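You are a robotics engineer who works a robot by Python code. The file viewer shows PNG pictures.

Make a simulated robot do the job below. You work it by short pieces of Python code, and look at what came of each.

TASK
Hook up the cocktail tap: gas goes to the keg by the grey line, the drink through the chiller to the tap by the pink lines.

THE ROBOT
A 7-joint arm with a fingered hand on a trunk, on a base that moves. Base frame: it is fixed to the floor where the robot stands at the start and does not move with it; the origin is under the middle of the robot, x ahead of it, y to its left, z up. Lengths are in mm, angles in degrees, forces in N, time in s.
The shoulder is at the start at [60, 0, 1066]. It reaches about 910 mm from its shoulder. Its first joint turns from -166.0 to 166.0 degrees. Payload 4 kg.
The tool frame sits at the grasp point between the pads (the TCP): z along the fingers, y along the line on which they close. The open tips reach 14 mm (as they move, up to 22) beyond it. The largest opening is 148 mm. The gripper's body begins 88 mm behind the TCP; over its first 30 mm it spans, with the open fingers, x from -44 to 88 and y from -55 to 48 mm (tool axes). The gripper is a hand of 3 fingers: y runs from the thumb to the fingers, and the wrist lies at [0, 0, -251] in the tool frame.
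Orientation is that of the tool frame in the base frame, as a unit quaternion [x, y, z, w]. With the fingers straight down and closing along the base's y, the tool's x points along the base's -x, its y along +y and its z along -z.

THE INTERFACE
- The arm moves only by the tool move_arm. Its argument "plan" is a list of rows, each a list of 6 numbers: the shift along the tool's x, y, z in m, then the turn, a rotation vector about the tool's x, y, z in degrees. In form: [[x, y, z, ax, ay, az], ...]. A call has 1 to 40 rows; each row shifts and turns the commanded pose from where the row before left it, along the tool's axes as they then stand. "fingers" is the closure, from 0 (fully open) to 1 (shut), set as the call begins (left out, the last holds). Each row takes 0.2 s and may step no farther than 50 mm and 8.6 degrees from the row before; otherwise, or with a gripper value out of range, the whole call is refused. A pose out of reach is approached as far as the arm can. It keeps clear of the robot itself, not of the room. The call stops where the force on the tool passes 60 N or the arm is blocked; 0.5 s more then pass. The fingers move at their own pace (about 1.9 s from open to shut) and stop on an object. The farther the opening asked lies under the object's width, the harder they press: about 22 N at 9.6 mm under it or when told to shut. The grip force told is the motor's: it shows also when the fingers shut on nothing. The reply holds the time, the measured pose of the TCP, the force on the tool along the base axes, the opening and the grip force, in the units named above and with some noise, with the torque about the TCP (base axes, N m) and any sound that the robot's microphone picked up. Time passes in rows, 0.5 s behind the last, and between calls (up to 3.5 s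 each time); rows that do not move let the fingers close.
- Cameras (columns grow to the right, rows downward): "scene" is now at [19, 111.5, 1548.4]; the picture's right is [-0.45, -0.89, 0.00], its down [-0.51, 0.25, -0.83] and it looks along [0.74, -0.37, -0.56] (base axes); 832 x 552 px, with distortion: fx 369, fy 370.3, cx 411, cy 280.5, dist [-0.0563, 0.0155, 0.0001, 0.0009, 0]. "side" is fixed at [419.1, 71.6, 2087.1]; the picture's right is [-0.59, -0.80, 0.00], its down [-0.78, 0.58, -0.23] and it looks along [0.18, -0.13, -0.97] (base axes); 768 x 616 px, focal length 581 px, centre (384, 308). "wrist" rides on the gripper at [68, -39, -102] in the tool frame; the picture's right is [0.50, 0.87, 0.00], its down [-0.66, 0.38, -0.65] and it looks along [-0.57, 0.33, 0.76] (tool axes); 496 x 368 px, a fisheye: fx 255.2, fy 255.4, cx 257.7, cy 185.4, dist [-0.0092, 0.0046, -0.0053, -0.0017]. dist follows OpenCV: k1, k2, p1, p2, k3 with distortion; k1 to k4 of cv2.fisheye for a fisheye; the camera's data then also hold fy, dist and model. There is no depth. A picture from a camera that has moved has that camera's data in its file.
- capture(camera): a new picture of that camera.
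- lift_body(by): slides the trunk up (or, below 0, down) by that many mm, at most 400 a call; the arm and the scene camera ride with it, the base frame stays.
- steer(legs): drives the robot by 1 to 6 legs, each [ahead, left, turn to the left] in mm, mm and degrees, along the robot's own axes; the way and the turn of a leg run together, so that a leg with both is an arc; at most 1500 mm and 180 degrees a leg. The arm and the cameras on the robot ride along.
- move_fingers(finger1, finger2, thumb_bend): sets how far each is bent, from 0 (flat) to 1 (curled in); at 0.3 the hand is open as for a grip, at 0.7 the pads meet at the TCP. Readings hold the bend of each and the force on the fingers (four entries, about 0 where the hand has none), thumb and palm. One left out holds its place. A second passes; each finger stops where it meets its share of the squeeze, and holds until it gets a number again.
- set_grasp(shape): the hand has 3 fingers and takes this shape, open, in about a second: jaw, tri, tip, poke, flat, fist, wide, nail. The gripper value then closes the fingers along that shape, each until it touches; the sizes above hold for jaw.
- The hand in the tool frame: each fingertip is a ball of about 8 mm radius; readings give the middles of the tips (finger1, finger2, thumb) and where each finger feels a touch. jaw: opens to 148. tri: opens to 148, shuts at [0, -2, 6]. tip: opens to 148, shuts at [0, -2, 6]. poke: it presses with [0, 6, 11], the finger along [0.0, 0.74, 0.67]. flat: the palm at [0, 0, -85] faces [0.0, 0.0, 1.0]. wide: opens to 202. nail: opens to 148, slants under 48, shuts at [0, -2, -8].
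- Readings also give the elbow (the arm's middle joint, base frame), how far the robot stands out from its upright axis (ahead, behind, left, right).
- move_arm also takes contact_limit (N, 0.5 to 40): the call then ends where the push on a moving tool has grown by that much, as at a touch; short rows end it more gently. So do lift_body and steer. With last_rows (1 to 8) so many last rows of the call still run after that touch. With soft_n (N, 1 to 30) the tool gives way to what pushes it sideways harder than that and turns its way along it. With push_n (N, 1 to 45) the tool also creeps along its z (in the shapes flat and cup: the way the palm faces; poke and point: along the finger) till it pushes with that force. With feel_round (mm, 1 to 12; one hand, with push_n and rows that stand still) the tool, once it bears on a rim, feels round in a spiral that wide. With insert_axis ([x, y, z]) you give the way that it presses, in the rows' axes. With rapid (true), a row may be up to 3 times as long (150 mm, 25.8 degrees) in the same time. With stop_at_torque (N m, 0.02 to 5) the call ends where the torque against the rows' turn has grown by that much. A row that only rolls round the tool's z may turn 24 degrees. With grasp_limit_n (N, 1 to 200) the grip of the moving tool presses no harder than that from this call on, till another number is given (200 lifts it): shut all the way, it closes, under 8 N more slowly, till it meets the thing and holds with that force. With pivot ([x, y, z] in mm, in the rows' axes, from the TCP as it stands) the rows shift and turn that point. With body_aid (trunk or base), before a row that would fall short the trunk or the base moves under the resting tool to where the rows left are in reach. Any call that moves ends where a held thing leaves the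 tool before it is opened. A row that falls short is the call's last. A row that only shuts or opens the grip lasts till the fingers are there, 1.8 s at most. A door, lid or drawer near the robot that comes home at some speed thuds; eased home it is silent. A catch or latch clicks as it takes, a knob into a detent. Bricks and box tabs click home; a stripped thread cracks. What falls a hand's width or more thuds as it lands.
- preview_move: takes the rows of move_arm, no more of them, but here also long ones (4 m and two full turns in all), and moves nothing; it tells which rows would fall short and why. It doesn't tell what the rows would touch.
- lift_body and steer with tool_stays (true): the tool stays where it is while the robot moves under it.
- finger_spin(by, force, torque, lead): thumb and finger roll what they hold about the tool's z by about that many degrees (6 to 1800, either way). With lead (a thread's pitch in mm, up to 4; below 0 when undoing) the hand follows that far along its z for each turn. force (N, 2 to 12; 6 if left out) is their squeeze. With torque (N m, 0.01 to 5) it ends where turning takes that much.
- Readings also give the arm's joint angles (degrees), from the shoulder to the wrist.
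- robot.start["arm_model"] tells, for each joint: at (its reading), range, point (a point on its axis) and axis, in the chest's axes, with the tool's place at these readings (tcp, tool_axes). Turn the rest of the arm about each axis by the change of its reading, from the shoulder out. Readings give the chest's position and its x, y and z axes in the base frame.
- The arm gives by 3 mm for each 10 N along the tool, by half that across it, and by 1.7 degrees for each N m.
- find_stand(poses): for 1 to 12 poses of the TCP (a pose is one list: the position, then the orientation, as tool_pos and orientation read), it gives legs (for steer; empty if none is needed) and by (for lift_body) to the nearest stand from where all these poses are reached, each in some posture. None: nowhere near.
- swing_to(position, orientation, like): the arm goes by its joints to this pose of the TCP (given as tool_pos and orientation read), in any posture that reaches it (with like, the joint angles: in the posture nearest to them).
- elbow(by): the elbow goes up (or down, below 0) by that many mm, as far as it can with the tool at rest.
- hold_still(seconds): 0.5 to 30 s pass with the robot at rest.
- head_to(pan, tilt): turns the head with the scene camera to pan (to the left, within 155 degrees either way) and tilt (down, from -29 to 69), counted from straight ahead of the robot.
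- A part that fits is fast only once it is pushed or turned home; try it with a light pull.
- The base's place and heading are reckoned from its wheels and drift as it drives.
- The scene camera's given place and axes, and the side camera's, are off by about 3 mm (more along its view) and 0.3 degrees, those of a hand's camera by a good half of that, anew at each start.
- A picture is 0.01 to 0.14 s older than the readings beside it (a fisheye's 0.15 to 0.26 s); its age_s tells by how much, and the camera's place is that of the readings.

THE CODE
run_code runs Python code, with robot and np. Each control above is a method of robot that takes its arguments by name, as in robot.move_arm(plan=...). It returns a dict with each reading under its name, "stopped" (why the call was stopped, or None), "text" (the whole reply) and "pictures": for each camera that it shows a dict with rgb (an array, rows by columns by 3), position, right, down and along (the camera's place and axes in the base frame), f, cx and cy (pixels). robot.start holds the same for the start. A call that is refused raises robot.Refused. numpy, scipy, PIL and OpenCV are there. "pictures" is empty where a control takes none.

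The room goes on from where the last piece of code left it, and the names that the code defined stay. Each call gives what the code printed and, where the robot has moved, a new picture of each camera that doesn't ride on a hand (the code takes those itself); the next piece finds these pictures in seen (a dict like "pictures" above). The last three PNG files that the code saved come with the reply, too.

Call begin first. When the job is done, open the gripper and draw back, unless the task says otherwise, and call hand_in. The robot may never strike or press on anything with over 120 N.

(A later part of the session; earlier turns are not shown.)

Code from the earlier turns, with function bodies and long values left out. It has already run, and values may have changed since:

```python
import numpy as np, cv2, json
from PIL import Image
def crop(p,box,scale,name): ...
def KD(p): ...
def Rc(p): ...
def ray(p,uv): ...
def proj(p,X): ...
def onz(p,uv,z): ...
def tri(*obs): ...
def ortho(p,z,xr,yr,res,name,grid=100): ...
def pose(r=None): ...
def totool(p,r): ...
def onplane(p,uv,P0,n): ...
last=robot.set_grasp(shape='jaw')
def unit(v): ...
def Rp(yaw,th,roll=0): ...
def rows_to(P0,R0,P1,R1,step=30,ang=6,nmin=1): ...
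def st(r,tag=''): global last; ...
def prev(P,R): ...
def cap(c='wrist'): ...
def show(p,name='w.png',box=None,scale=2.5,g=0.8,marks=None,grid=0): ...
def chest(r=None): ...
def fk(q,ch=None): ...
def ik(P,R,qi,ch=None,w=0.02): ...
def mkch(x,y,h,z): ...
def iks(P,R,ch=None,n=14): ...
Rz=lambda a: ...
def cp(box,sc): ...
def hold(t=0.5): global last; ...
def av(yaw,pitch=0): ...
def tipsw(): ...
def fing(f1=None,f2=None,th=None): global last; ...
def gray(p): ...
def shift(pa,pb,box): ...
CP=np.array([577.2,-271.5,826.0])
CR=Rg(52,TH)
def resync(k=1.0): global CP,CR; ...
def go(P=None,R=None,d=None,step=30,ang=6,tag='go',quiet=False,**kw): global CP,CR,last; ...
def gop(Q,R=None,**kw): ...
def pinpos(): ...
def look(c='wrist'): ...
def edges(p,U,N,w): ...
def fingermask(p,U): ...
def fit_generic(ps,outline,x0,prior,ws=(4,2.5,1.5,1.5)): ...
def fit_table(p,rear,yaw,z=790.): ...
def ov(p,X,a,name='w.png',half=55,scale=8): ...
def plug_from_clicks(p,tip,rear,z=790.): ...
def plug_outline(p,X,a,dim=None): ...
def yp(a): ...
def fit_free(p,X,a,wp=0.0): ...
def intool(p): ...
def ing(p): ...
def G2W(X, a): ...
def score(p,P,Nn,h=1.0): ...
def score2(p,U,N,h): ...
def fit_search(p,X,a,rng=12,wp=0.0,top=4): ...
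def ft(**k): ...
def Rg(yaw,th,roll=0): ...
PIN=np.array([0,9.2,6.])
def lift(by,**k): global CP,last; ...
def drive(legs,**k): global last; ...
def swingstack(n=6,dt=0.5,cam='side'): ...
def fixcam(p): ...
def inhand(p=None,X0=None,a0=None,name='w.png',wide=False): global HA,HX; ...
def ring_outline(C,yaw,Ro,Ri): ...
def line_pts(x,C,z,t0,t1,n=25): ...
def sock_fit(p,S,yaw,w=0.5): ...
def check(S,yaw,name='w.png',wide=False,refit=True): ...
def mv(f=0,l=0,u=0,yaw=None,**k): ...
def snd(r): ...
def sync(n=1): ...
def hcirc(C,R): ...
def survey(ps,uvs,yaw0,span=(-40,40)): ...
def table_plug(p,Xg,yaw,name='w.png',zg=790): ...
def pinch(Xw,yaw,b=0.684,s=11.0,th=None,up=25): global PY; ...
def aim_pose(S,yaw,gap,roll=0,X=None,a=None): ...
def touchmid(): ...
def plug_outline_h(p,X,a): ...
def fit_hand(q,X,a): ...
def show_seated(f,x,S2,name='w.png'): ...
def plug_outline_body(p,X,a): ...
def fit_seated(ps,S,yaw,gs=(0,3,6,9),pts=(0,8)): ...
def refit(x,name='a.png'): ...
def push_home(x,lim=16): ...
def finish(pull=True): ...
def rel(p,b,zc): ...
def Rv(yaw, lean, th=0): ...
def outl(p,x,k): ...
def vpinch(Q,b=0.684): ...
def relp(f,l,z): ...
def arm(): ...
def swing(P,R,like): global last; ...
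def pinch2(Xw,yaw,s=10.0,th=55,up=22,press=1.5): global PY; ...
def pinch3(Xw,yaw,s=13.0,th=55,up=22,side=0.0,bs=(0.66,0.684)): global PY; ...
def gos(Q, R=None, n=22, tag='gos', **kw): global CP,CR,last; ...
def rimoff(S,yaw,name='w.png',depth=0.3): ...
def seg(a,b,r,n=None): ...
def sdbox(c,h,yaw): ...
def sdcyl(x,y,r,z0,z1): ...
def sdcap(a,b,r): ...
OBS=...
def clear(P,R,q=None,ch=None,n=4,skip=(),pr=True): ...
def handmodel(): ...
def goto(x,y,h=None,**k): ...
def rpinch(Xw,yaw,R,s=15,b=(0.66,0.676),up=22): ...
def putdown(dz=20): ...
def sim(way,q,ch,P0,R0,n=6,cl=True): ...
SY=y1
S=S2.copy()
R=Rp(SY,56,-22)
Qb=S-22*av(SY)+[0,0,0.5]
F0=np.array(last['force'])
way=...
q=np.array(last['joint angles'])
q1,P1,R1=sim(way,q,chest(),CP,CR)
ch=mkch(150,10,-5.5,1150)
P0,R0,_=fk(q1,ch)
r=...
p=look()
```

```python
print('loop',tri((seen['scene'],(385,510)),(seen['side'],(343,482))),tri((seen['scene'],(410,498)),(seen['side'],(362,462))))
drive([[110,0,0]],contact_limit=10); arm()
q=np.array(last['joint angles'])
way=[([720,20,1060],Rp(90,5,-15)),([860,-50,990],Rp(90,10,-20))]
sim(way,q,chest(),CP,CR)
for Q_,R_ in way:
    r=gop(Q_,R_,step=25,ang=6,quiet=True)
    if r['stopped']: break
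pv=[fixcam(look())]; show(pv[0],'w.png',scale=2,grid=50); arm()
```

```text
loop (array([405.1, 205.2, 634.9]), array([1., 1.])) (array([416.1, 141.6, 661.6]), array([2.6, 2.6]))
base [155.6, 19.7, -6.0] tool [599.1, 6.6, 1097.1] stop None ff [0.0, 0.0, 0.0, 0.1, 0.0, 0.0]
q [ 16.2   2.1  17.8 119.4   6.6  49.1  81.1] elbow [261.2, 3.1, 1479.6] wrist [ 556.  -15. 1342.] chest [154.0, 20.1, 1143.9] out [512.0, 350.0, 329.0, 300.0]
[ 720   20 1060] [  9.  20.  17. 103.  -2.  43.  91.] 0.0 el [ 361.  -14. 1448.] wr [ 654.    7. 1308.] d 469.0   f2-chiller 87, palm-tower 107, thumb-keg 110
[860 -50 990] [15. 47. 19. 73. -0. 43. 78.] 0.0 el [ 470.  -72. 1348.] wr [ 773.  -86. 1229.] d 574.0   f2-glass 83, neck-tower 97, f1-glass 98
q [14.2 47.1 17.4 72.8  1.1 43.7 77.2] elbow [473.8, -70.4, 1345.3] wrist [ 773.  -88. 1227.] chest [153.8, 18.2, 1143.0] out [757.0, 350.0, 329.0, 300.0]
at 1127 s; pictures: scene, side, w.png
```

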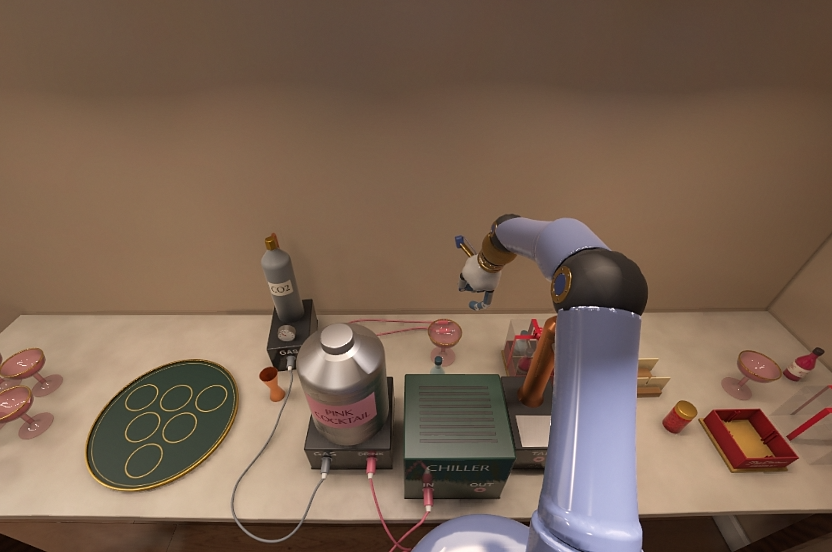

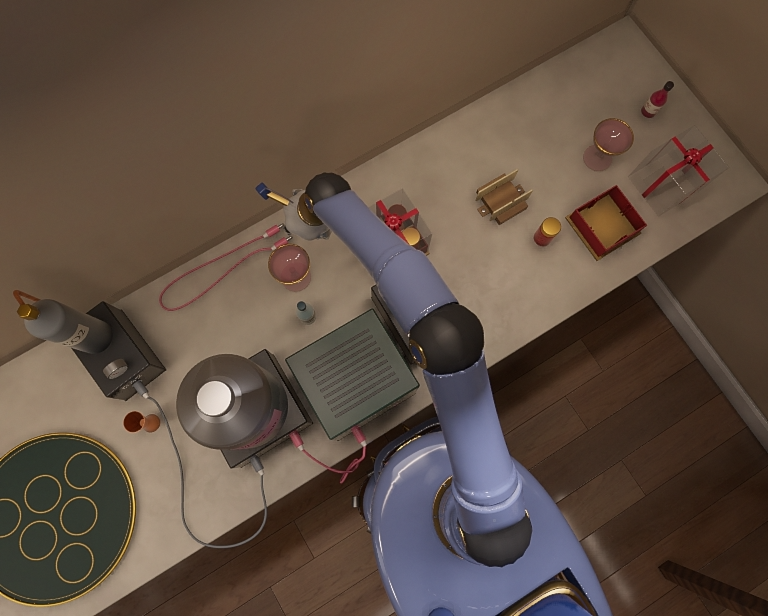

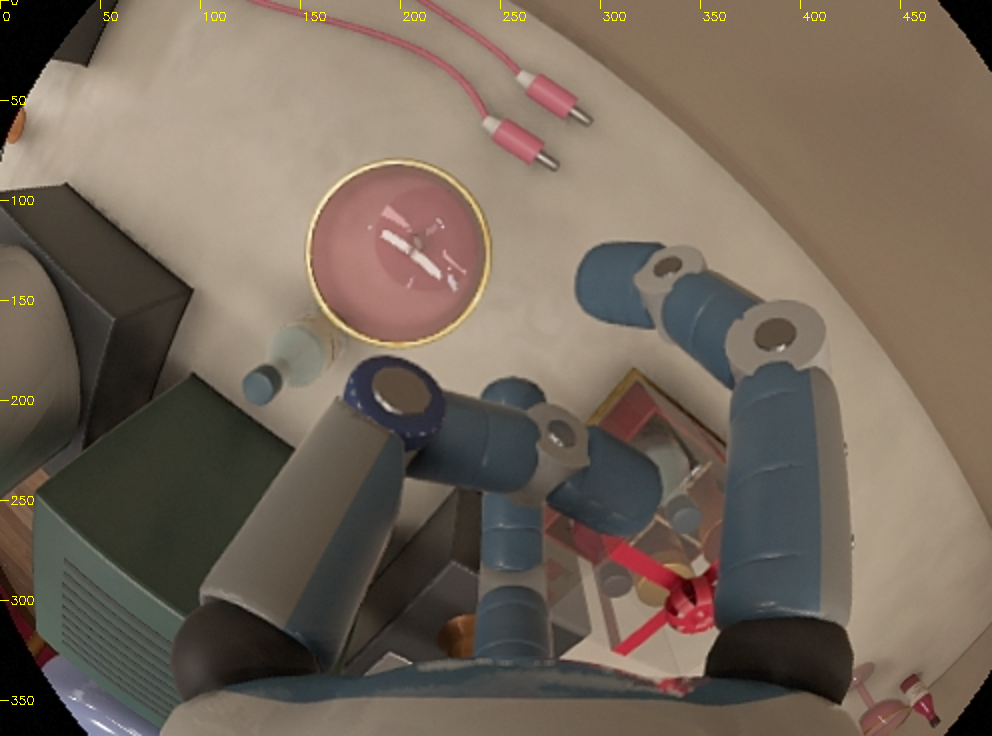

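```python
gop([860,-120,960],Rp(90,25,-20),step=15,quiet=True); pv.append(fixcam(look()))
f=pv[0]
pl=[]
for rear,front in [((249,63),(269,76)),((265,40),(287,53))]:
    B=onz(f,rear,790); Fr=onz(f,front,790); y0=yp(unit(Fr-B))[0]
    x,e=fit_generic(pv,lambda p,x:plug_outline(p,x[:3],av(x[3])),np.r_[B,y0],lambda x:[0.05*(x[2]-790)]); print(x,e); pl.append(x)
x,e=fit_generic(pv,lambda p,x:hcirc(x[:3],x[3]),[840,11,893,45],lambda x:[],ws=(6,4,2.5,1.5)); print('rim',x,e); GL=x
for u in [(252,0),(300,37),(350,80),(420,150),(470,215)]: print('edge',onz(f,u,781))
print('gift corner',onz(f,(318,184),783),'mini cap',onz(f,(131,192),897),'chiller BL',onz(f,(96,187),781),'keg BR',onz(f,(96,145),781), 'foot',onz(f,(209,121),790))
Image.fromarray(np.hstack([show(f_,None,box=(110,0,400,240),scale=2.8,marks=proj(f_,np.vstack([hcirc(GL[:3],GL[3])[0]]+[plug_outline(f_,x[:3],av(x[3]))[0] for x in pl]))) for f_ in pv])).save('w.png')
```

```text
[926.    6.  794.3 -92.9] 0.015496510204474616
[962.7   3.9 795.2 -92.8] 0.09895493184583455
rim [840.1   9.2 887.9  42.4] 0.16905175021112515
edge [1009.3   52.5  781. ]
edge [997.  -29.7 781. ]
edge [ 987.3 -119.   781. ]
edge [ 976.6 -282.   781. ]
edge [ 962.9 -501.   781. ]
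gift corner [ 838.4 -163.   783. ] mini cap [751.3  39.3 897. ] chiller BL [654.6 131.8 781. ] keg BR [719.4 156.  781. ] foot [836.4  12.  790. ]
at 1129 s; pictures: scene, side, w.png
```

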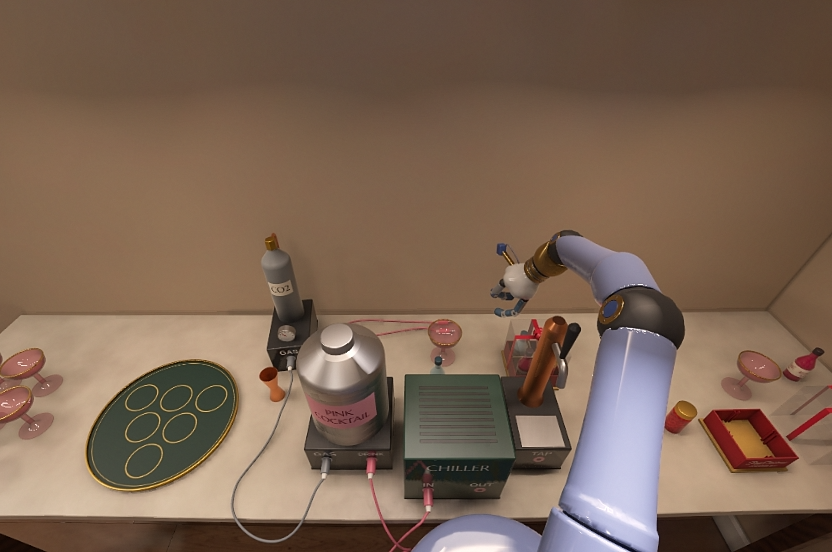

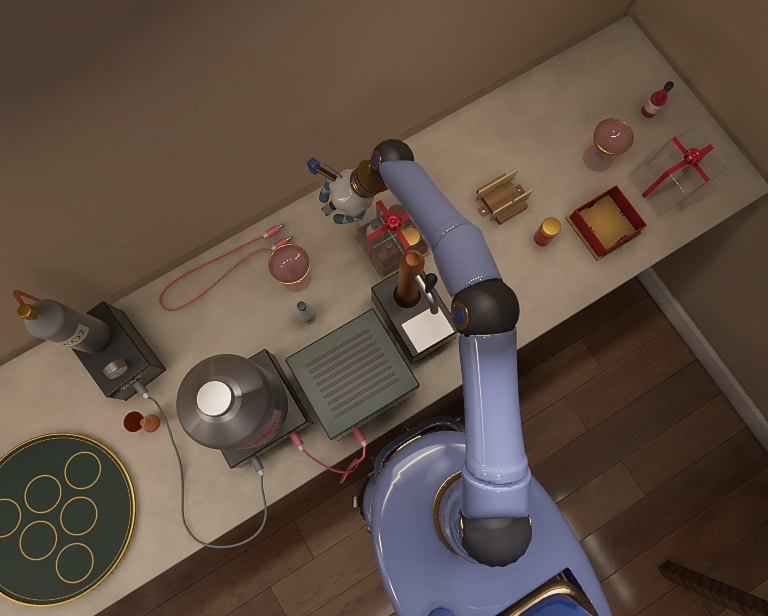

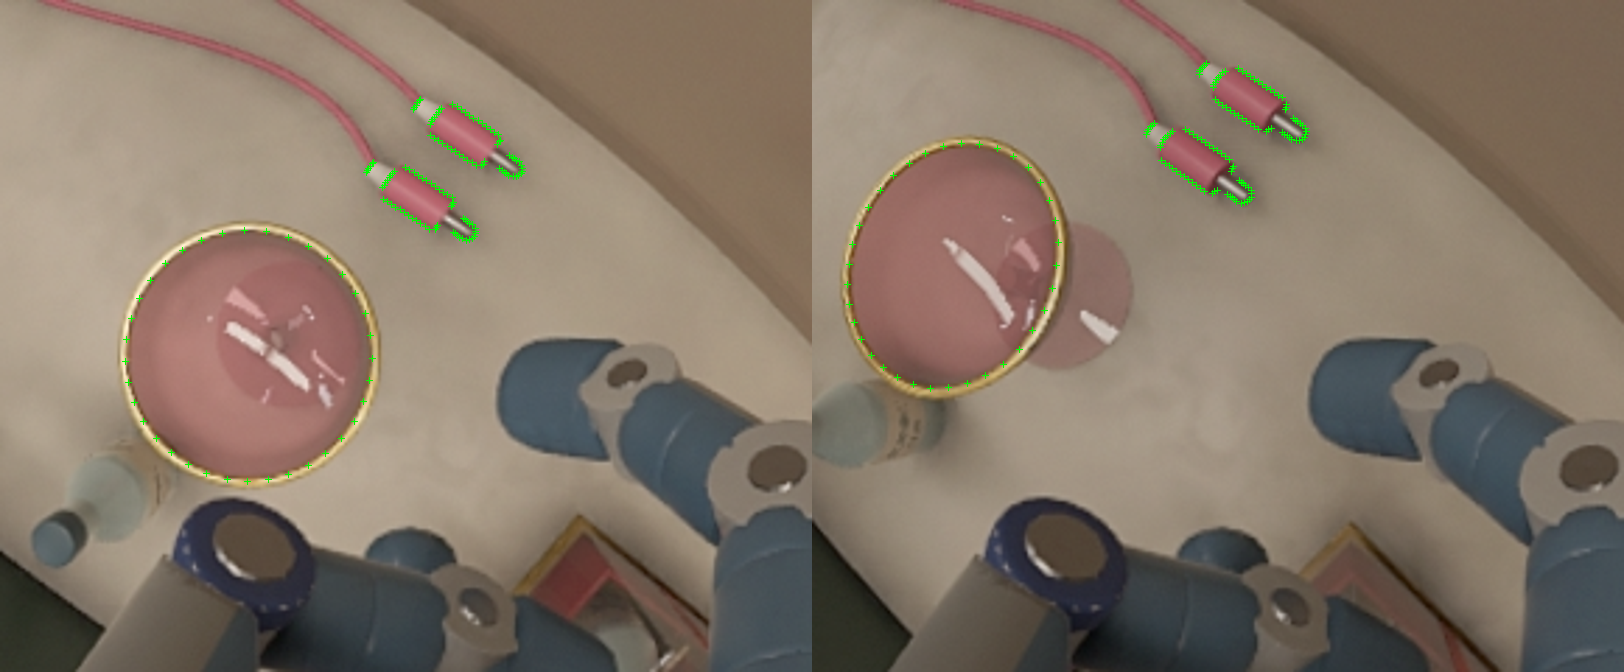

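```python
def union(*fs): return lambda P:np.min([f_(P) for f_ in fs],0)
def glassat(x,y): return union(sdcyl(x,y,46,868,893),sdcyl(x,y,36,850,868),sdcyl(x,y,7,781,850),sdcyl(x,y,34,781,789))
OBS['glass']=glassat(840,9.5); OBS['mini']=union(sdcyl(751,40,19,781,865),sdcyl(751,40,10,860,898))
OBS['gift']=union(sdbox((772,-222,843),(63,64,62),-5),sdcyl(772,-222,25,900,935)); OBS['wall']=sdbox((1122,0,1000),(100,1500,1000),-5)
Qn=np.array([925.1,-12,794.]); res=[]
q=np.array(last['joint angles'])
for bx,by in [(155,20),(180,20),(180,80),(180,-40)]:
  ch=mkch(bx,by,-6,1150)
  for dy in (-15,0,15):
    for th in (10,20,30,40):
      for roll in (-10,-15,-20,-25):
        R=Rp(87+dy,th,roll); P=Qn-R@PIN; W=P-251*R[:,2]
        d=np.linalg.norm(W-(ch[0]+ch[1]@[60,0,0]))
        if d>658: continue
        q2,e=ik(P,R,q,ch)
        if e<1: res.append((clear(P,R,q2,ch,pr=False),bx,by,dy,th,roll,d,q2))
res.sort(key=lambda a:-a[0])
for r_ in res[:12]:
    c_,bx,by,dy,th,roll,d,q2=r_; R=Rp(87+dy,th,roll); print(bx,by,dy,th,roll,round(d),q2.round(),end=''); clear(Qn-R@PIN,R,q2,mkch(bx,by,-6,1150))
```

```text
180 20 0 20 -10 657 [ 8. 87. 20. 29.  2. 59. 77.]   palm-glass -10, fore-tower 2, f2-glass 11, thumb-glass 12
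180 80 -15 30 -10 653 [18. 87. 24. 34.  9. 54. 77.]   palm-glass -12, fore-tower -9, f2-glass 8, neck-glass 11
180 20 0 10 -10 651 [ 3. 82. 13. 36. -3. 53. 85.]   palm-glass -16, f2-glass -0, neck-glass 10, thumb-glass 13
180 -40 0 10 -10 648 [-2. 81. 12. 38. -3. 51. 91.]   palm-glass -16, f2-glass -0, neck-glass 10, thumb-glass 13
180 20 -15 10 -10 643 [  1.  79.   8.  42.  -0.  47. 101.]   palm-glass -17, f2-glass -13, neck-glass 7, cam-wall 19
180 80 -15 10 -10 650 [ 7. 82. 10. 36. -1. 51. 96.]   palm-glass -17, f2-glass -13, neck-glass 7, cam-wall 19
180 -40 -15 10 -10 641 [ -5.  79.   7.  43.  -0.  46. 107.]   palm-glass -17, f2-glass -13, neck-glass 7, cam-wall 19
180 20 15 10 -15 642 [ 7. 80. 18. 42. -3. 48. 67.]   palm-glass -18, thumb-glass -3, neck-glass 7, f2-glass 11
180 80 15 10 -15 652 [11. 84. 19. 35. -3. 54. 62.]   palm-glass -18, thumb-glass -3, neck-glass 7, f2-glass 11
180 -40 15 10 -15 638 [ 2. 79. 17. 45. -3. 45. 73.]   palm-glass -18, thumb-glass -3, upper-handle -1, fore-tower 2
180 20 0 20 -15 638 [11. 80. 21. 45.  3. 45. 73.]   palm-glass -18, fore-tower -6, thumb-glass 3, fore-handle 5
180 80 0 20 -15 650 [15. 84. 21. 36.  3. 52. 68.]   palm-glass -18, thumb-glass 3, neck-glass 8, f2-glass 9
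at 1129 s; pictures: none, as the robot has not moved
```

```python
Rg_=Rp(90,0,0); G0=np.array([840.1,9.4,0])
go(G0+[0,0,975],Rg_,step=15,ang=4); arm()
fing(0.5,0.5,None)
last=robot.set_grasp(shape='tri'); print(last['fingertips'],last['opening'])
last=robot.move_arm(plan=[[0]*6]*4,fingers=0.17,grasp_limit_n=5); hold(); print(last['fingertips'],last['opening'],last['bend'])
p=look(); f=fixcam(p)
x,e=fit_generic([f],lambda p,x:hcirc(x[:3],42.4),GL[:3],lambda x:[],ws=(6,4,2.5,1.5)); print('rim',x,e)
show(f,'w.png',scale=2,marks=proj(f,hcirc(x,42.4)[0]),grid=50)
```

```text
go P [840.3, 10.0, 973.9] err [ 0.2  0.6 -1.1] [-0.  -0.1  0.2] F [-0.2, -0.6, 0.6] ff [0.0, 0.0, 0.0, 0.0, 0.0, 0.1] stop None
q [-1.9 58.9  9.2 49.1 -8.3 72.4 92.9] elbow [519.2, -4.4, 1287.3] wrist [ 839.    7. 1224.] chest [153.7, 18.0, 1143.6] out [773.0, 350.0, 329.0, 300.0]
fing [0.5, 0.5, 1.0] [[39.7, 21.6, 6.2], [-38.1, 21.5, 6.7], [-0.1, 27.9, -38.2]] ff [0.1, 0.1, 0.0, 0.1, 0.0, 0.0] grip 0.0 F [0.0, -0.3, -0.4]
[[70.2, 40.2, 6.3], [-70.3, 41.5, 5.6], [0.0, -79.3, 7.1]] 139.4
[[59.9, 35.1, 5.7], [-60.0, 34.9, 6.5], [-0.7, -69.0, 6.0]] 121.1 [0.37, 0.37, 0.37]
rim [841.1   9.8 887.7] 0.14971089101502263
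at 1137 s; pictures: scene, side, w.png
```

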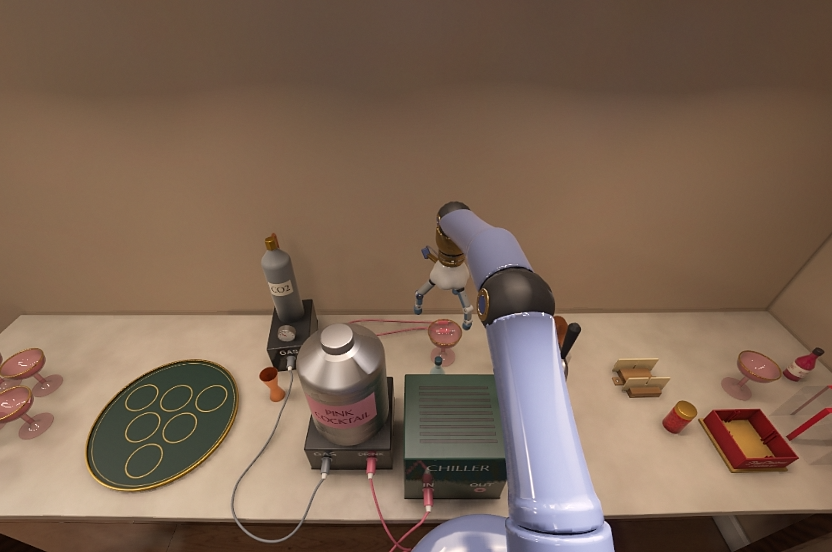

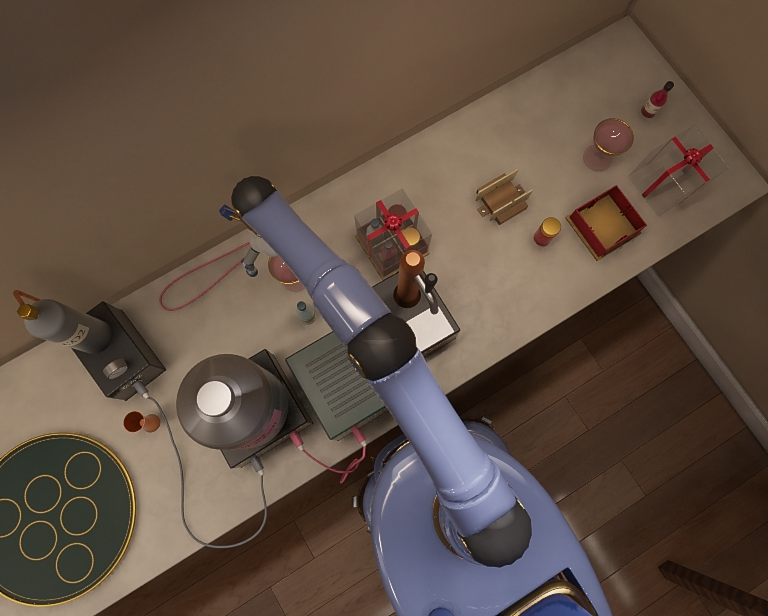

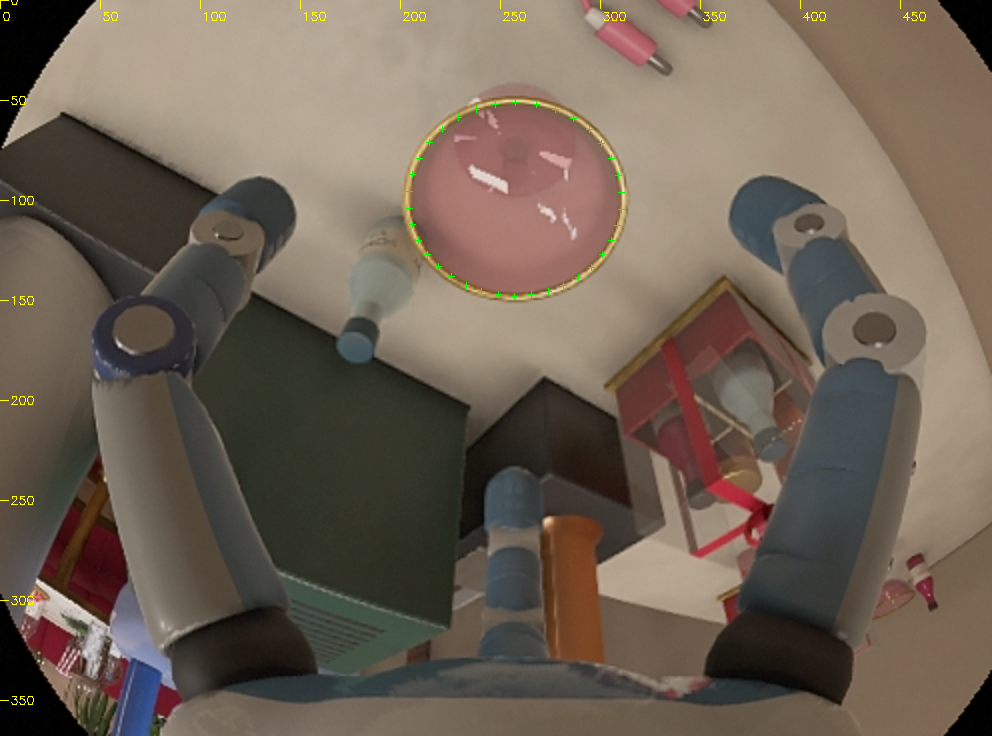

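```python
G0=np.array([840.8,9.6,0])
go(G0+[0,0,915],step=10,quiet=True,contact_limit=3)
p=look(); f=fixcam(p); x,e=fit_generic([f],lambda p,x:hcirc(x[:3],42.4),[841,9.8,887.7],lambda x:[],ws=(6,4,2.5,1.5)); print('rim',x,e)
G0[:2]=0.5*(G0[:2]+x[:2])
r=go(G0+[0,0,881],step=4,contact_limit=2)
if not r['stopped']:
    last=robot.move_arm(plan=[[0]*6]*3,fingers=0.35,grasp_limit_n=5); hold(); print(last['fingertips'],last['finger forces'])
    last=robot.move_arm(plan=[[0]*6]*8,fingers=0.58,grasp_limit_n=5); hold(1); print(last['fingertips'],last['finger forces'],last['gripper_force'],last.get('touch'),last['force']); snd(last)
p=look(); show(p,'w.png',scale=2)
```

```text
rim [843.2   9.4 890.4] 0.4186160061535526
go P [842.6, 7.7, 879.2] err [ 0.6 -1.8 -1.8] [ 0.1 -0.1  0.2] F [-0.7, -0.1, 0.2] ff [0.0, 0.0, 0.0, 0.0, 0.0, 0.0] stop None
[[48.1, 28.5, 6.4], [-47.7, 27.7, 5.4], [-0.3, -56.3, 5.2]] [0.0, 0.0, 0.1, 0.1, 0.0, 0.0]
[[41.3, 24.5, 5.5], [-42.0, 23.7, 5.5], [-0.3, -49.7, 4.8]] [3.7, 4.3, 0.1, 0.1, 3.8, 0.1] 4.9 [[37.6, 20.8, 5.1], [-37.2, 21.1, 5.5], [0.3, -42.8, 0.9]] [-0.5, -0.5, -0.3]
at 1148 s; pictures: scene, side, w.png
```

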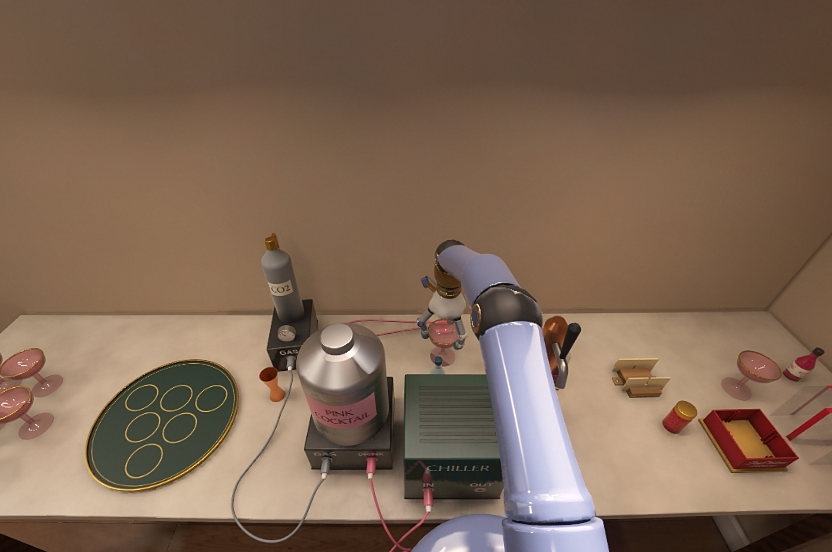

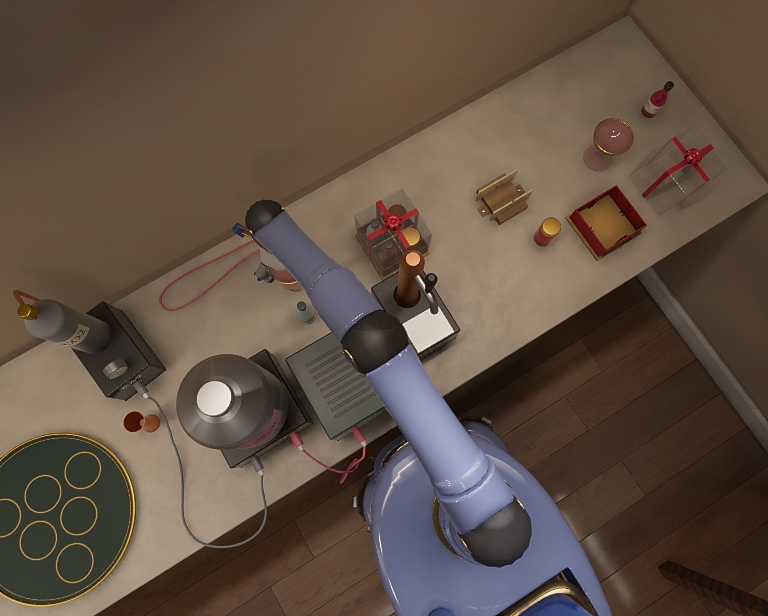

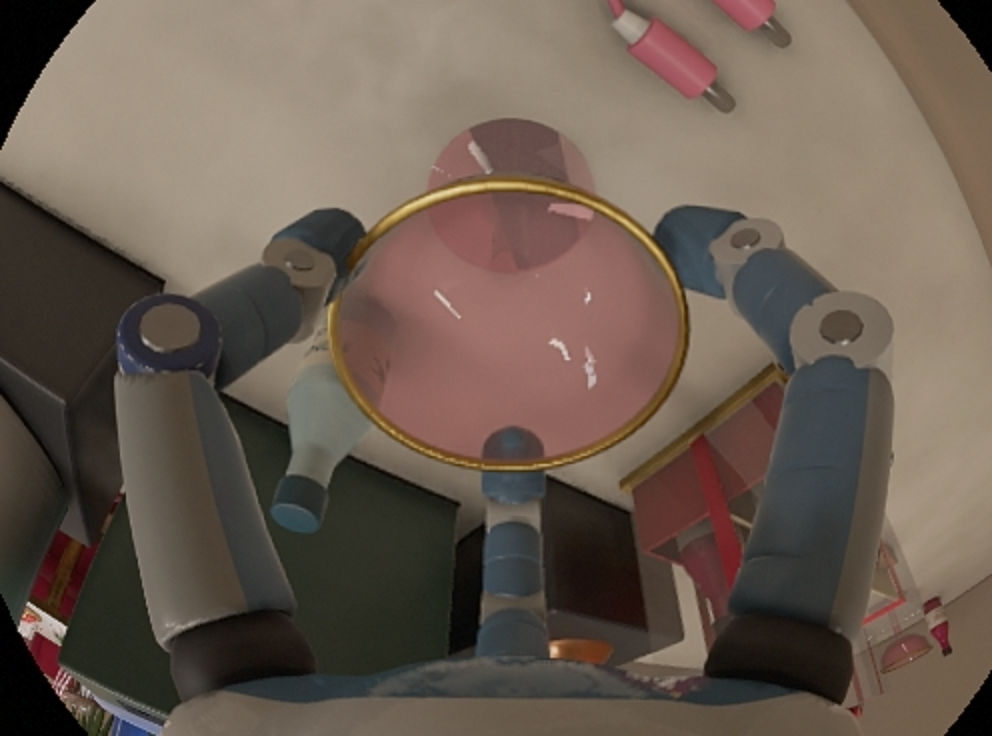

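```python
GH=CP.copy(); print('glass home TCP',GH)
go(d=[0,0,12],step=2); hold(1); print(last['mean force'],last['finger forces'],last.get('touch'))
pA=look()
q=np.array(last['joint angles']); q2,e=ik(np.array([822,152,881.]),Rg_,q); print(q2,e); clear(np.array([822,152,881.]),Rg_,q2,skip=('glass',))
show(pA,'w.png',scale=1.5)
```

```text
glass home TCP [842.    9.5 881. ]
go P [842.3, 8.6, 890.8] err [ 0.3 -0.9 -2.2] [-0.  -0.1  0.2] F [0.5, -0.4, -0.9] ff [4.1, 4.2, 0.1, 0.1, 4.5, 0.0] stop None
[0.08, 0.06, -1.42] [3.5, 4.9, 0.1, 0.0, 4.7, 0.1] [[36.1, 19.6, 3.9], [-37.6, 19.4, 5.7], [-0.1, -43.8, 0.1]]
[-15.7  65.6   7.7  52.4  -7.9  62.3 106.5] 0.0021201252596528136
   fore-keg 38, f2-kegbase 51, neck-keg 58, palm-keg 65
at 1151 s; pictures: scene, side, w.png
```

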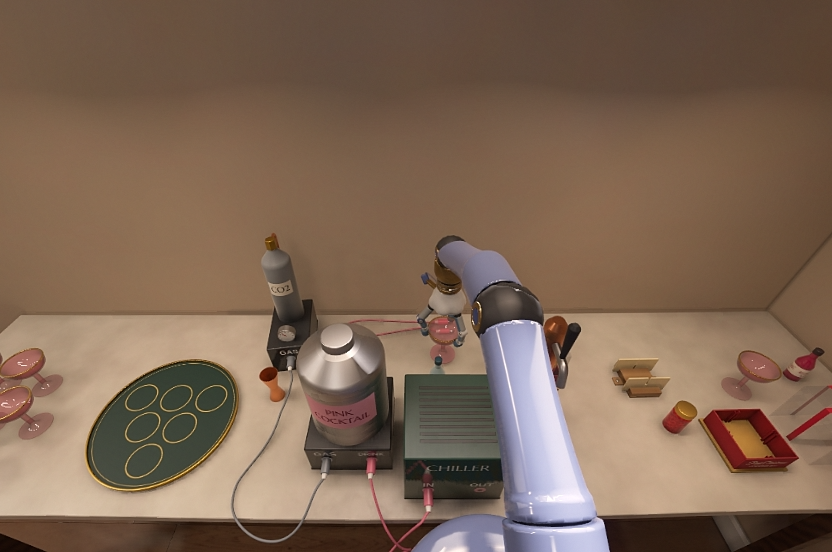

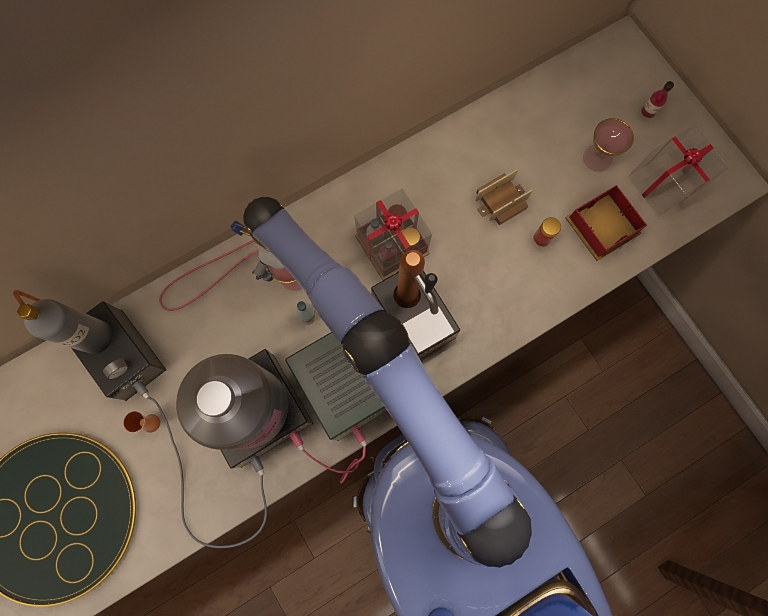

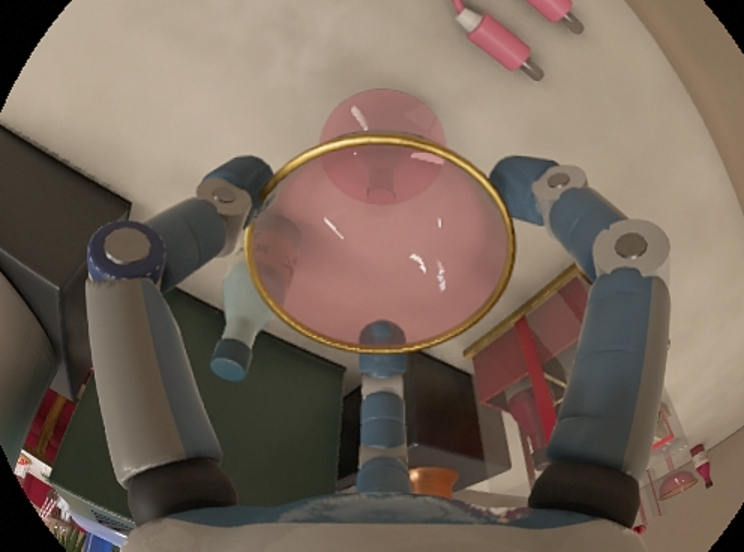

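```python
go([846,100,893],step=8,contact_limit=3); go([828,150,893],step=8,contact_limit=3); arm()
r=go(d=[0,0,-16],step=0.7,contact_limit=1.6); hold(1); print(CP,last['mean force']); snd(r)
p=look(); show(p,'w.png',scale=1.5)
```

```text
go P [844.4, 97.7, 890.1] err [-1.6 -2.3 -2.9] [-0.  -0.1  0.2] F [-0.2, 0.1, -0.8] ff [3.5, 3.9, 0.0, 0.0, 4.8, 0.1] stop None
go P [826.2, 149.5, 891.0] err [-1.8 -0.5 -2. ] [-0.  -0.1  0.2] F [1.0, -0.7, -1.1] ff [3.9, 4.6, 0.1, 0.0, 4.4, 0.0] stop None
q [-15.   65.3   8.4  51.3  -8.5  63.8 106. ] elbow [531.1, 67.2, 1252.1] wrist [ 826.  148. 1142.] chest [155.0, 18.5, 1143.8] out [744.0, 350.0, 329.0, 300.0]
go P [827.9, 150.0, 879.7] err [-0.1  0.   2.7] [-0.  -0.1  0.2] F [-0.6, -0.7, -0.5] ff [3.8, 4.3, 0.0, 0.0, 4.5, 0.0] stop stopped in row 19: the force on the tool changed by as much as was asked; the commanded pose now lies on the row's line, as far along as the tool got
[827.9 150.  879.7] [-0.2, -0.04, -0.94]
at 1164 s; pictures: scene, side, w.png
```

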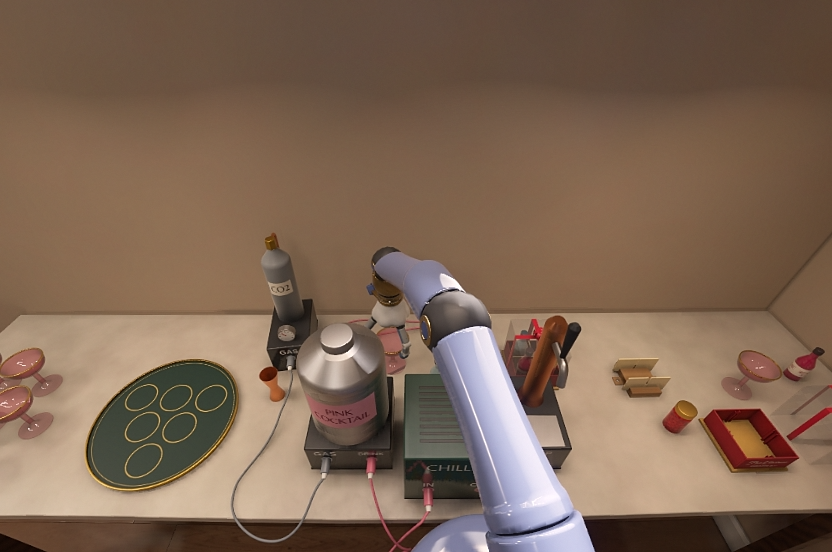

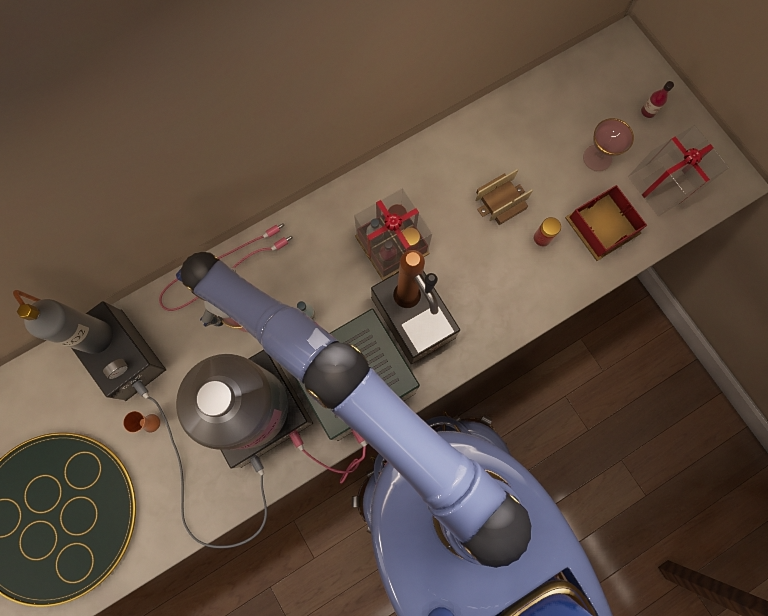

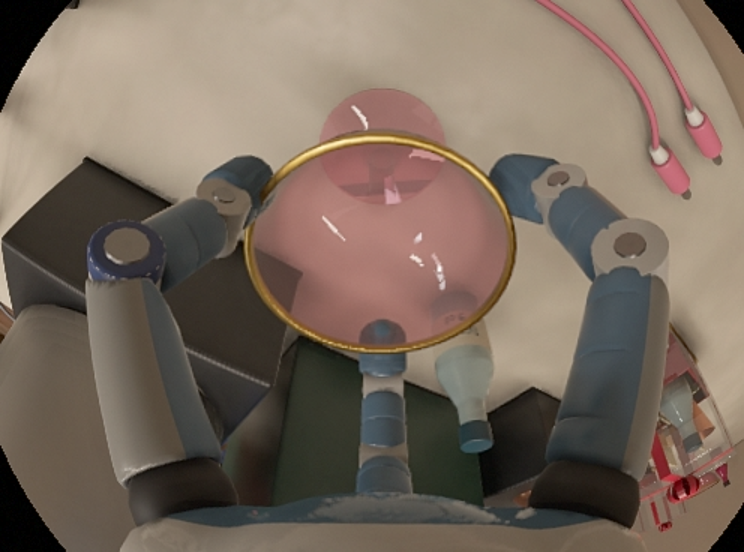

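```python
for i in range(4):
    go(d=[0,0,-0.4],quiet=True); hold(1); print(last['mean force'])
    if last['mean force'][2]>-0.2: break
last=robot.move_arm(plan=[[0]*6]*4,fingers=0.40); hold(); print(last['fingertips'],last['finger forces']); snd(last)
last=robot.move_arm(plan=[[0]*6]*3,fingers=0.25); hold(); print(last['fingertips'],last['finger forces'])
go(d=[0,0,30],step=5,contact_limit=2); go(d=[0,0,50],step=12,quiet=True)
p=look(); f=fixcam(p); x,e=fit_generic([f],lambda p,x:hcirc(x[:3],42.4),[827,150,888],lambda x:[],ws=(6,4,2.5,1.5)); print('rim',x,e); GP=x.copy()
show(f,'w.png',scale=1.5,marks=proj(f,hcirc(x,42.4)[0]))
OBS['glass']=glassat(GP[0],GP[1])
```

```text
[0.11, 0.54, 0.65]
[[45.2, 25.8, 6.1], [-44.6, 25.8, 6.5], [-0.1, -52.0, 6.6]] [0.1, 0.0, 0.0, 0.0, 0.0, 0.0]
[[55.6, 32.1, 5.7], [-54.3, 30.2, 5.4], [-0.1, -62.8, 6.0]] [0.0, 0.1, 0.0, 0.1, 0.1, 0.0]
go P [828.5, 149.3, 909.5] err [ 0.6 -0.7  0.2] [ 0.1 -0.1  0. ] F [0.6, -0.6, -0.7] ff [0.0, 0.0, 0.1, 0.0, 0.0, 0.1] stop None
rim [827.1 152.7 887.3] 0.15338915895436336
at 1173 s; pictures: scene, side, w.png
```

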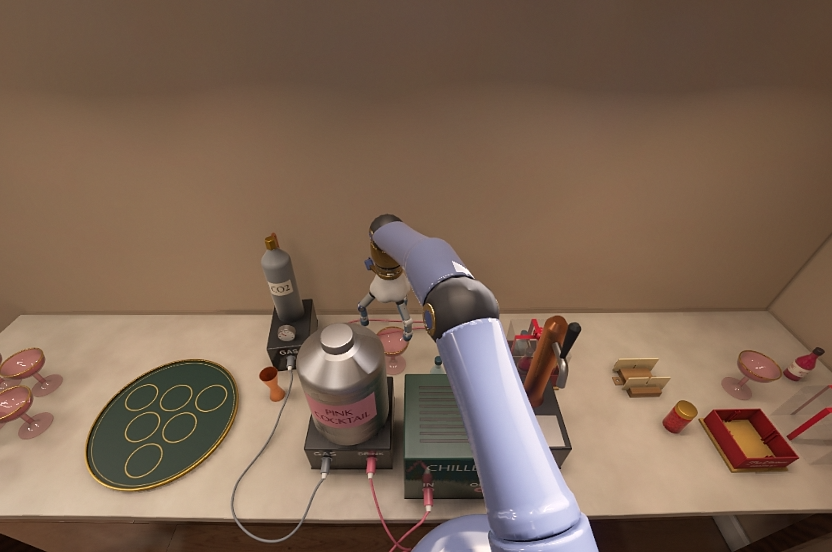

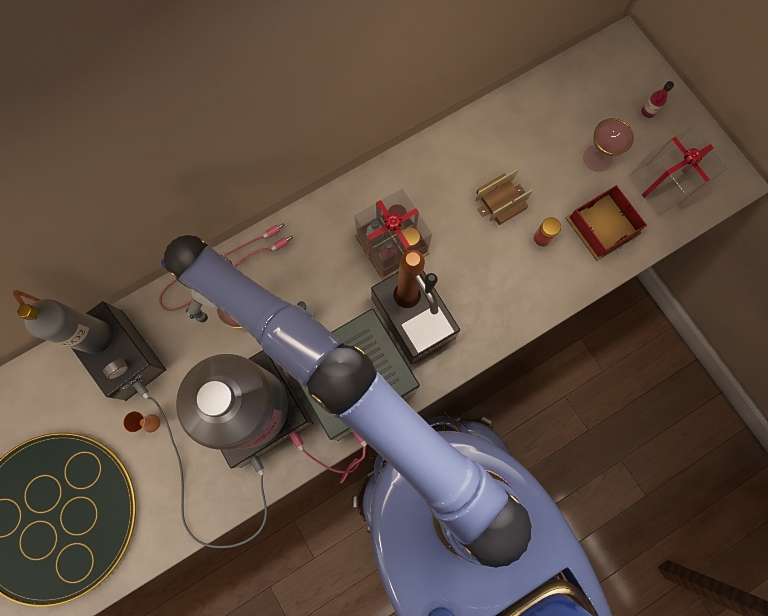

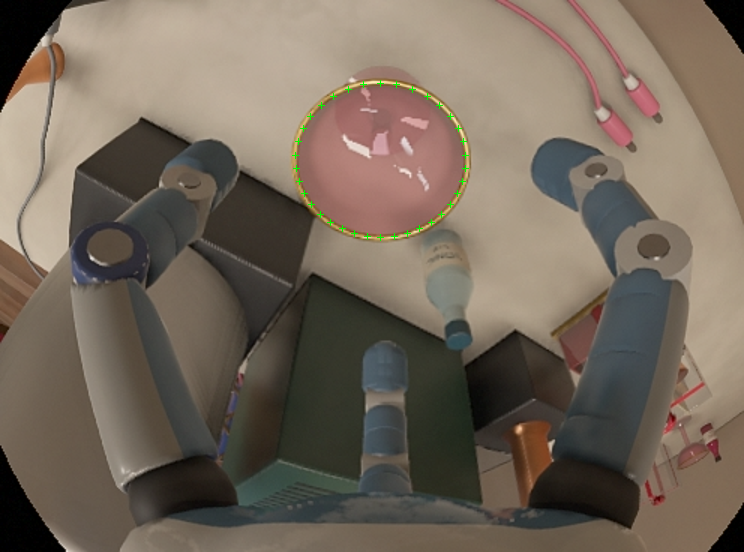

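```python
go([850,20,965],Rp(88,8,-8),step=15,ang=4,grasp_limit_n=200)
fing(0.53,0.53,1.0); fing(0.615,0.615,None)
q=np.array(last['joint angles']); R=Rp(87,10,-11)
ch=mkch(185,5,-6,1146); P0,R0,_=fk(q,ch)
q1,P1,R1=sim([([900,-15,900],R),(Qn,R),([905,-30,1005],R)],q,ch,P0,R0)
w=[]
for t in np.linspace(0,1,15):
    d=t*np.array([-28,-345,0]); ch=mkch(185+d[0],5+d[1],-6,1146); w.append(round(clear(P1+d,R,q1,ch,pr=False)))
print(w)
q2,P2,R2=sim([([870,-385,875],R),([760,-385,865],Rp(110,12,-5))],q1,ch,P1+d,R)
```

```text
go P [849.8, 17.4, 965.0] err [-0.2 -2.6  0. ] [-0.2  0.2 -0.4] F [0.4, 0.4, -0.2] ff [0.0, 0.1, 0.1, 0.0, 0.0, 0.0] stop None
fing [0.53, 0.53, 0.97] [[34.7, 20.2, 5.8], [-33.7, 20.0, 6.6], [0.0, 22.9, -29.4]] ff [0.1, 0.1, 0.1, 0.1, 0.1, 0.1] grip 0.0 F [-0.3, -0.4, 1.3]
fing [0.61, 0.61, 1.0] [[21.3, 11.4, 6.6], [-21.5, 12.4, 5.4], [0.2, 28.3, -38.9]] ff [0.1, 0.0, 0.1, 0.0, 0.1, 0.0] grip 0.0 F [0.4, -0.8, 0.2]
[900 -15 900] [ 4. 61. 12. 61. -0. 49. 87.] 0.0 el [ 552.  -50. 1281.] wr [ 850.  -48. 1150.] d 607.0   cam-wall 53, f1-wall 72, fore-handle 76
[925. -12. 794.] [ 2. 78. 12. 44. -1. 48. 86.] 0.0 el [ 579.  -42. 1180.] wr [ 875.  -45. 1044.] d 640.0   cam-wall 28, fore-tower 33, upper-handle 36
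[ 905  -30 1005] [ 5. 54. 13. 53.  0. 62. 87.] 0.0 el [ 535.  -52. 1314.] wr [ 855.  -63. 1255.] d 623.0   cam-wall 31, upper-handle 41, fore-handle 43
[47, 46, 46, 46, 46, 46, 46, 45, 45, 45, 45, 45, 45, 45, 44]
[ 870 -385  875] [ 7. 63. 13. 60. -0. 47. 84.] 0.0 el [ 527. -409. 1267.] wr [ 820. -418. 1125.] d 608.0   cam-wall 45, f1-wall 65, palm-wall 85
[ 760 -385  865] [16. 55. 20. 82. -4. 47. 63.] 0.0 el [ 495. -444. 1313.] wr [ 754. -434. 1117.] d 546.0   f2-cards 33, f1-cards 50, thumb-cards 61
at 1179 s; pictures: scene, side
```

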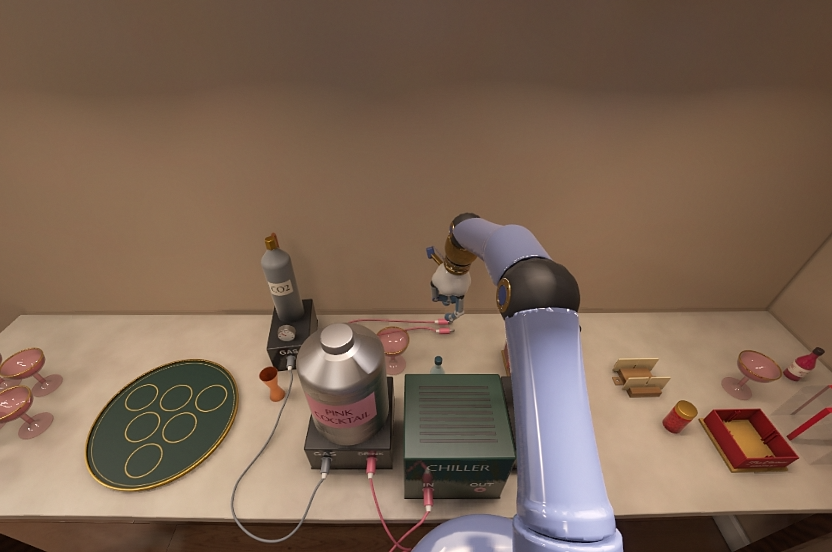

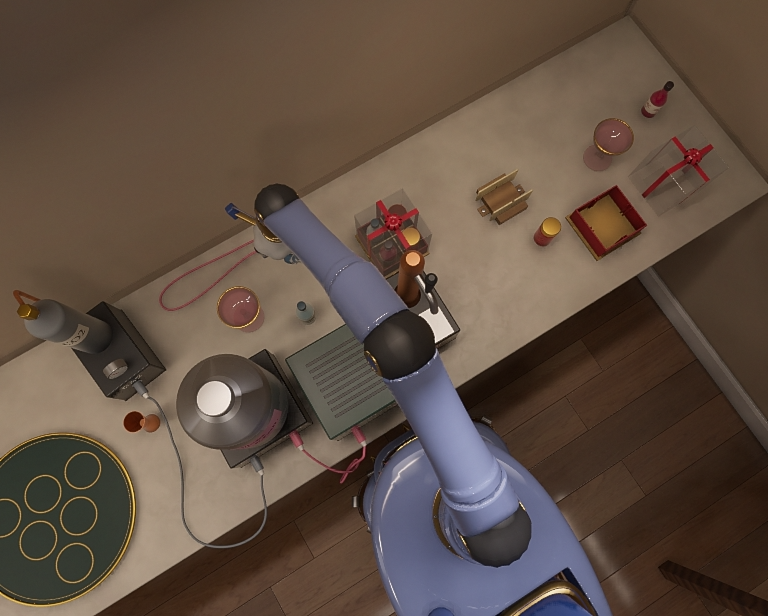

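```python
goto(183,42,contact_limit=10); arm()
R=Rp(87,6,-11)
q=np.array(last['joint angles']); sim([([915,-35,830],R),(Qn,R)],q,chest(),CP,CR)
gop([905,-30,890],R,step=15,quiet=True); gop([918,-42,828],R,step=8,contact_limit=3); arm()
p=look(); f=fixcam(p); pl=[]
for X0 in ([926,6,794.],[962.7,4,795.]):
    X2,a2,e2,sc=fit_search(f,np.array(X0),av(-93),rng=20,wp=0.05); print(X2,yp(a2),e2,sc); pl.append((X2,a2))
show(f,'w.png',box=(150,0,400,220),scale=4,marks=proj(f,np.vstack([plug_outline(f,*x)[0] for x in pl])))
```

```text
base [186.2, 42.1, -6.0] tool [876.6, 39.8, 964.6] stop None ff [0.1, 0.0, 0.0, 0.0, 0.0, 0.1]
q [ 2.1 54.  11.  61.4 -1.5 57.4 90.4] elbow [530.9, 2.3, 1312.7] wrist [ 843.    8. 1212.] chest [183.0, 41.3, 1144.8] out [766.0, 352.0, 329.0, 318.0]
[915 -35 830] [ 6. 72. 10. 49. -3. 49. 85.] 0.0 el [ 569.  -26. 1213.] wr [ 865.  -50. 1082.] d 631.0   cam-wall 36, f1-wall 56, fore-tower 56
[925. -12. 794.] [ 3. 79.  9. 41. -3. 49. 86.] 0.0 el [ 577.  -11. 1174.] wr [ 875.  -27. 1046.] d 643.0   cam-wall 28, thumb-counter 43, f1-wall 48
go P [918.2, -32.8, 835.3] err [1.1 0.6 0.5] [0.  0.2 0.1] F [0.3, 0.0, -0.3] ff [0.0, 0.1, 0.0, 0.0, 0.0, 0.0] stop None
q [ 5.8 73.9  9.1 45.2 -1.8 51.1 83.3] elbow [568.7, -26.4, 1205.7] wrist [ 870.  -58. 1081.] chest [183.0, 41.3, 1144.8] out [807.0, 352.0, 329.0, 318.0]
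[926.2   4.9 789.6] [-92.1   2.4] 0.07166320043796584 1.253573533156435
[963.3   2.8 790.2] [-92.8   1.4] 0.03967064229152559 1.2029925195854294
at 1186 s; pictures: scene, side, w.png
```

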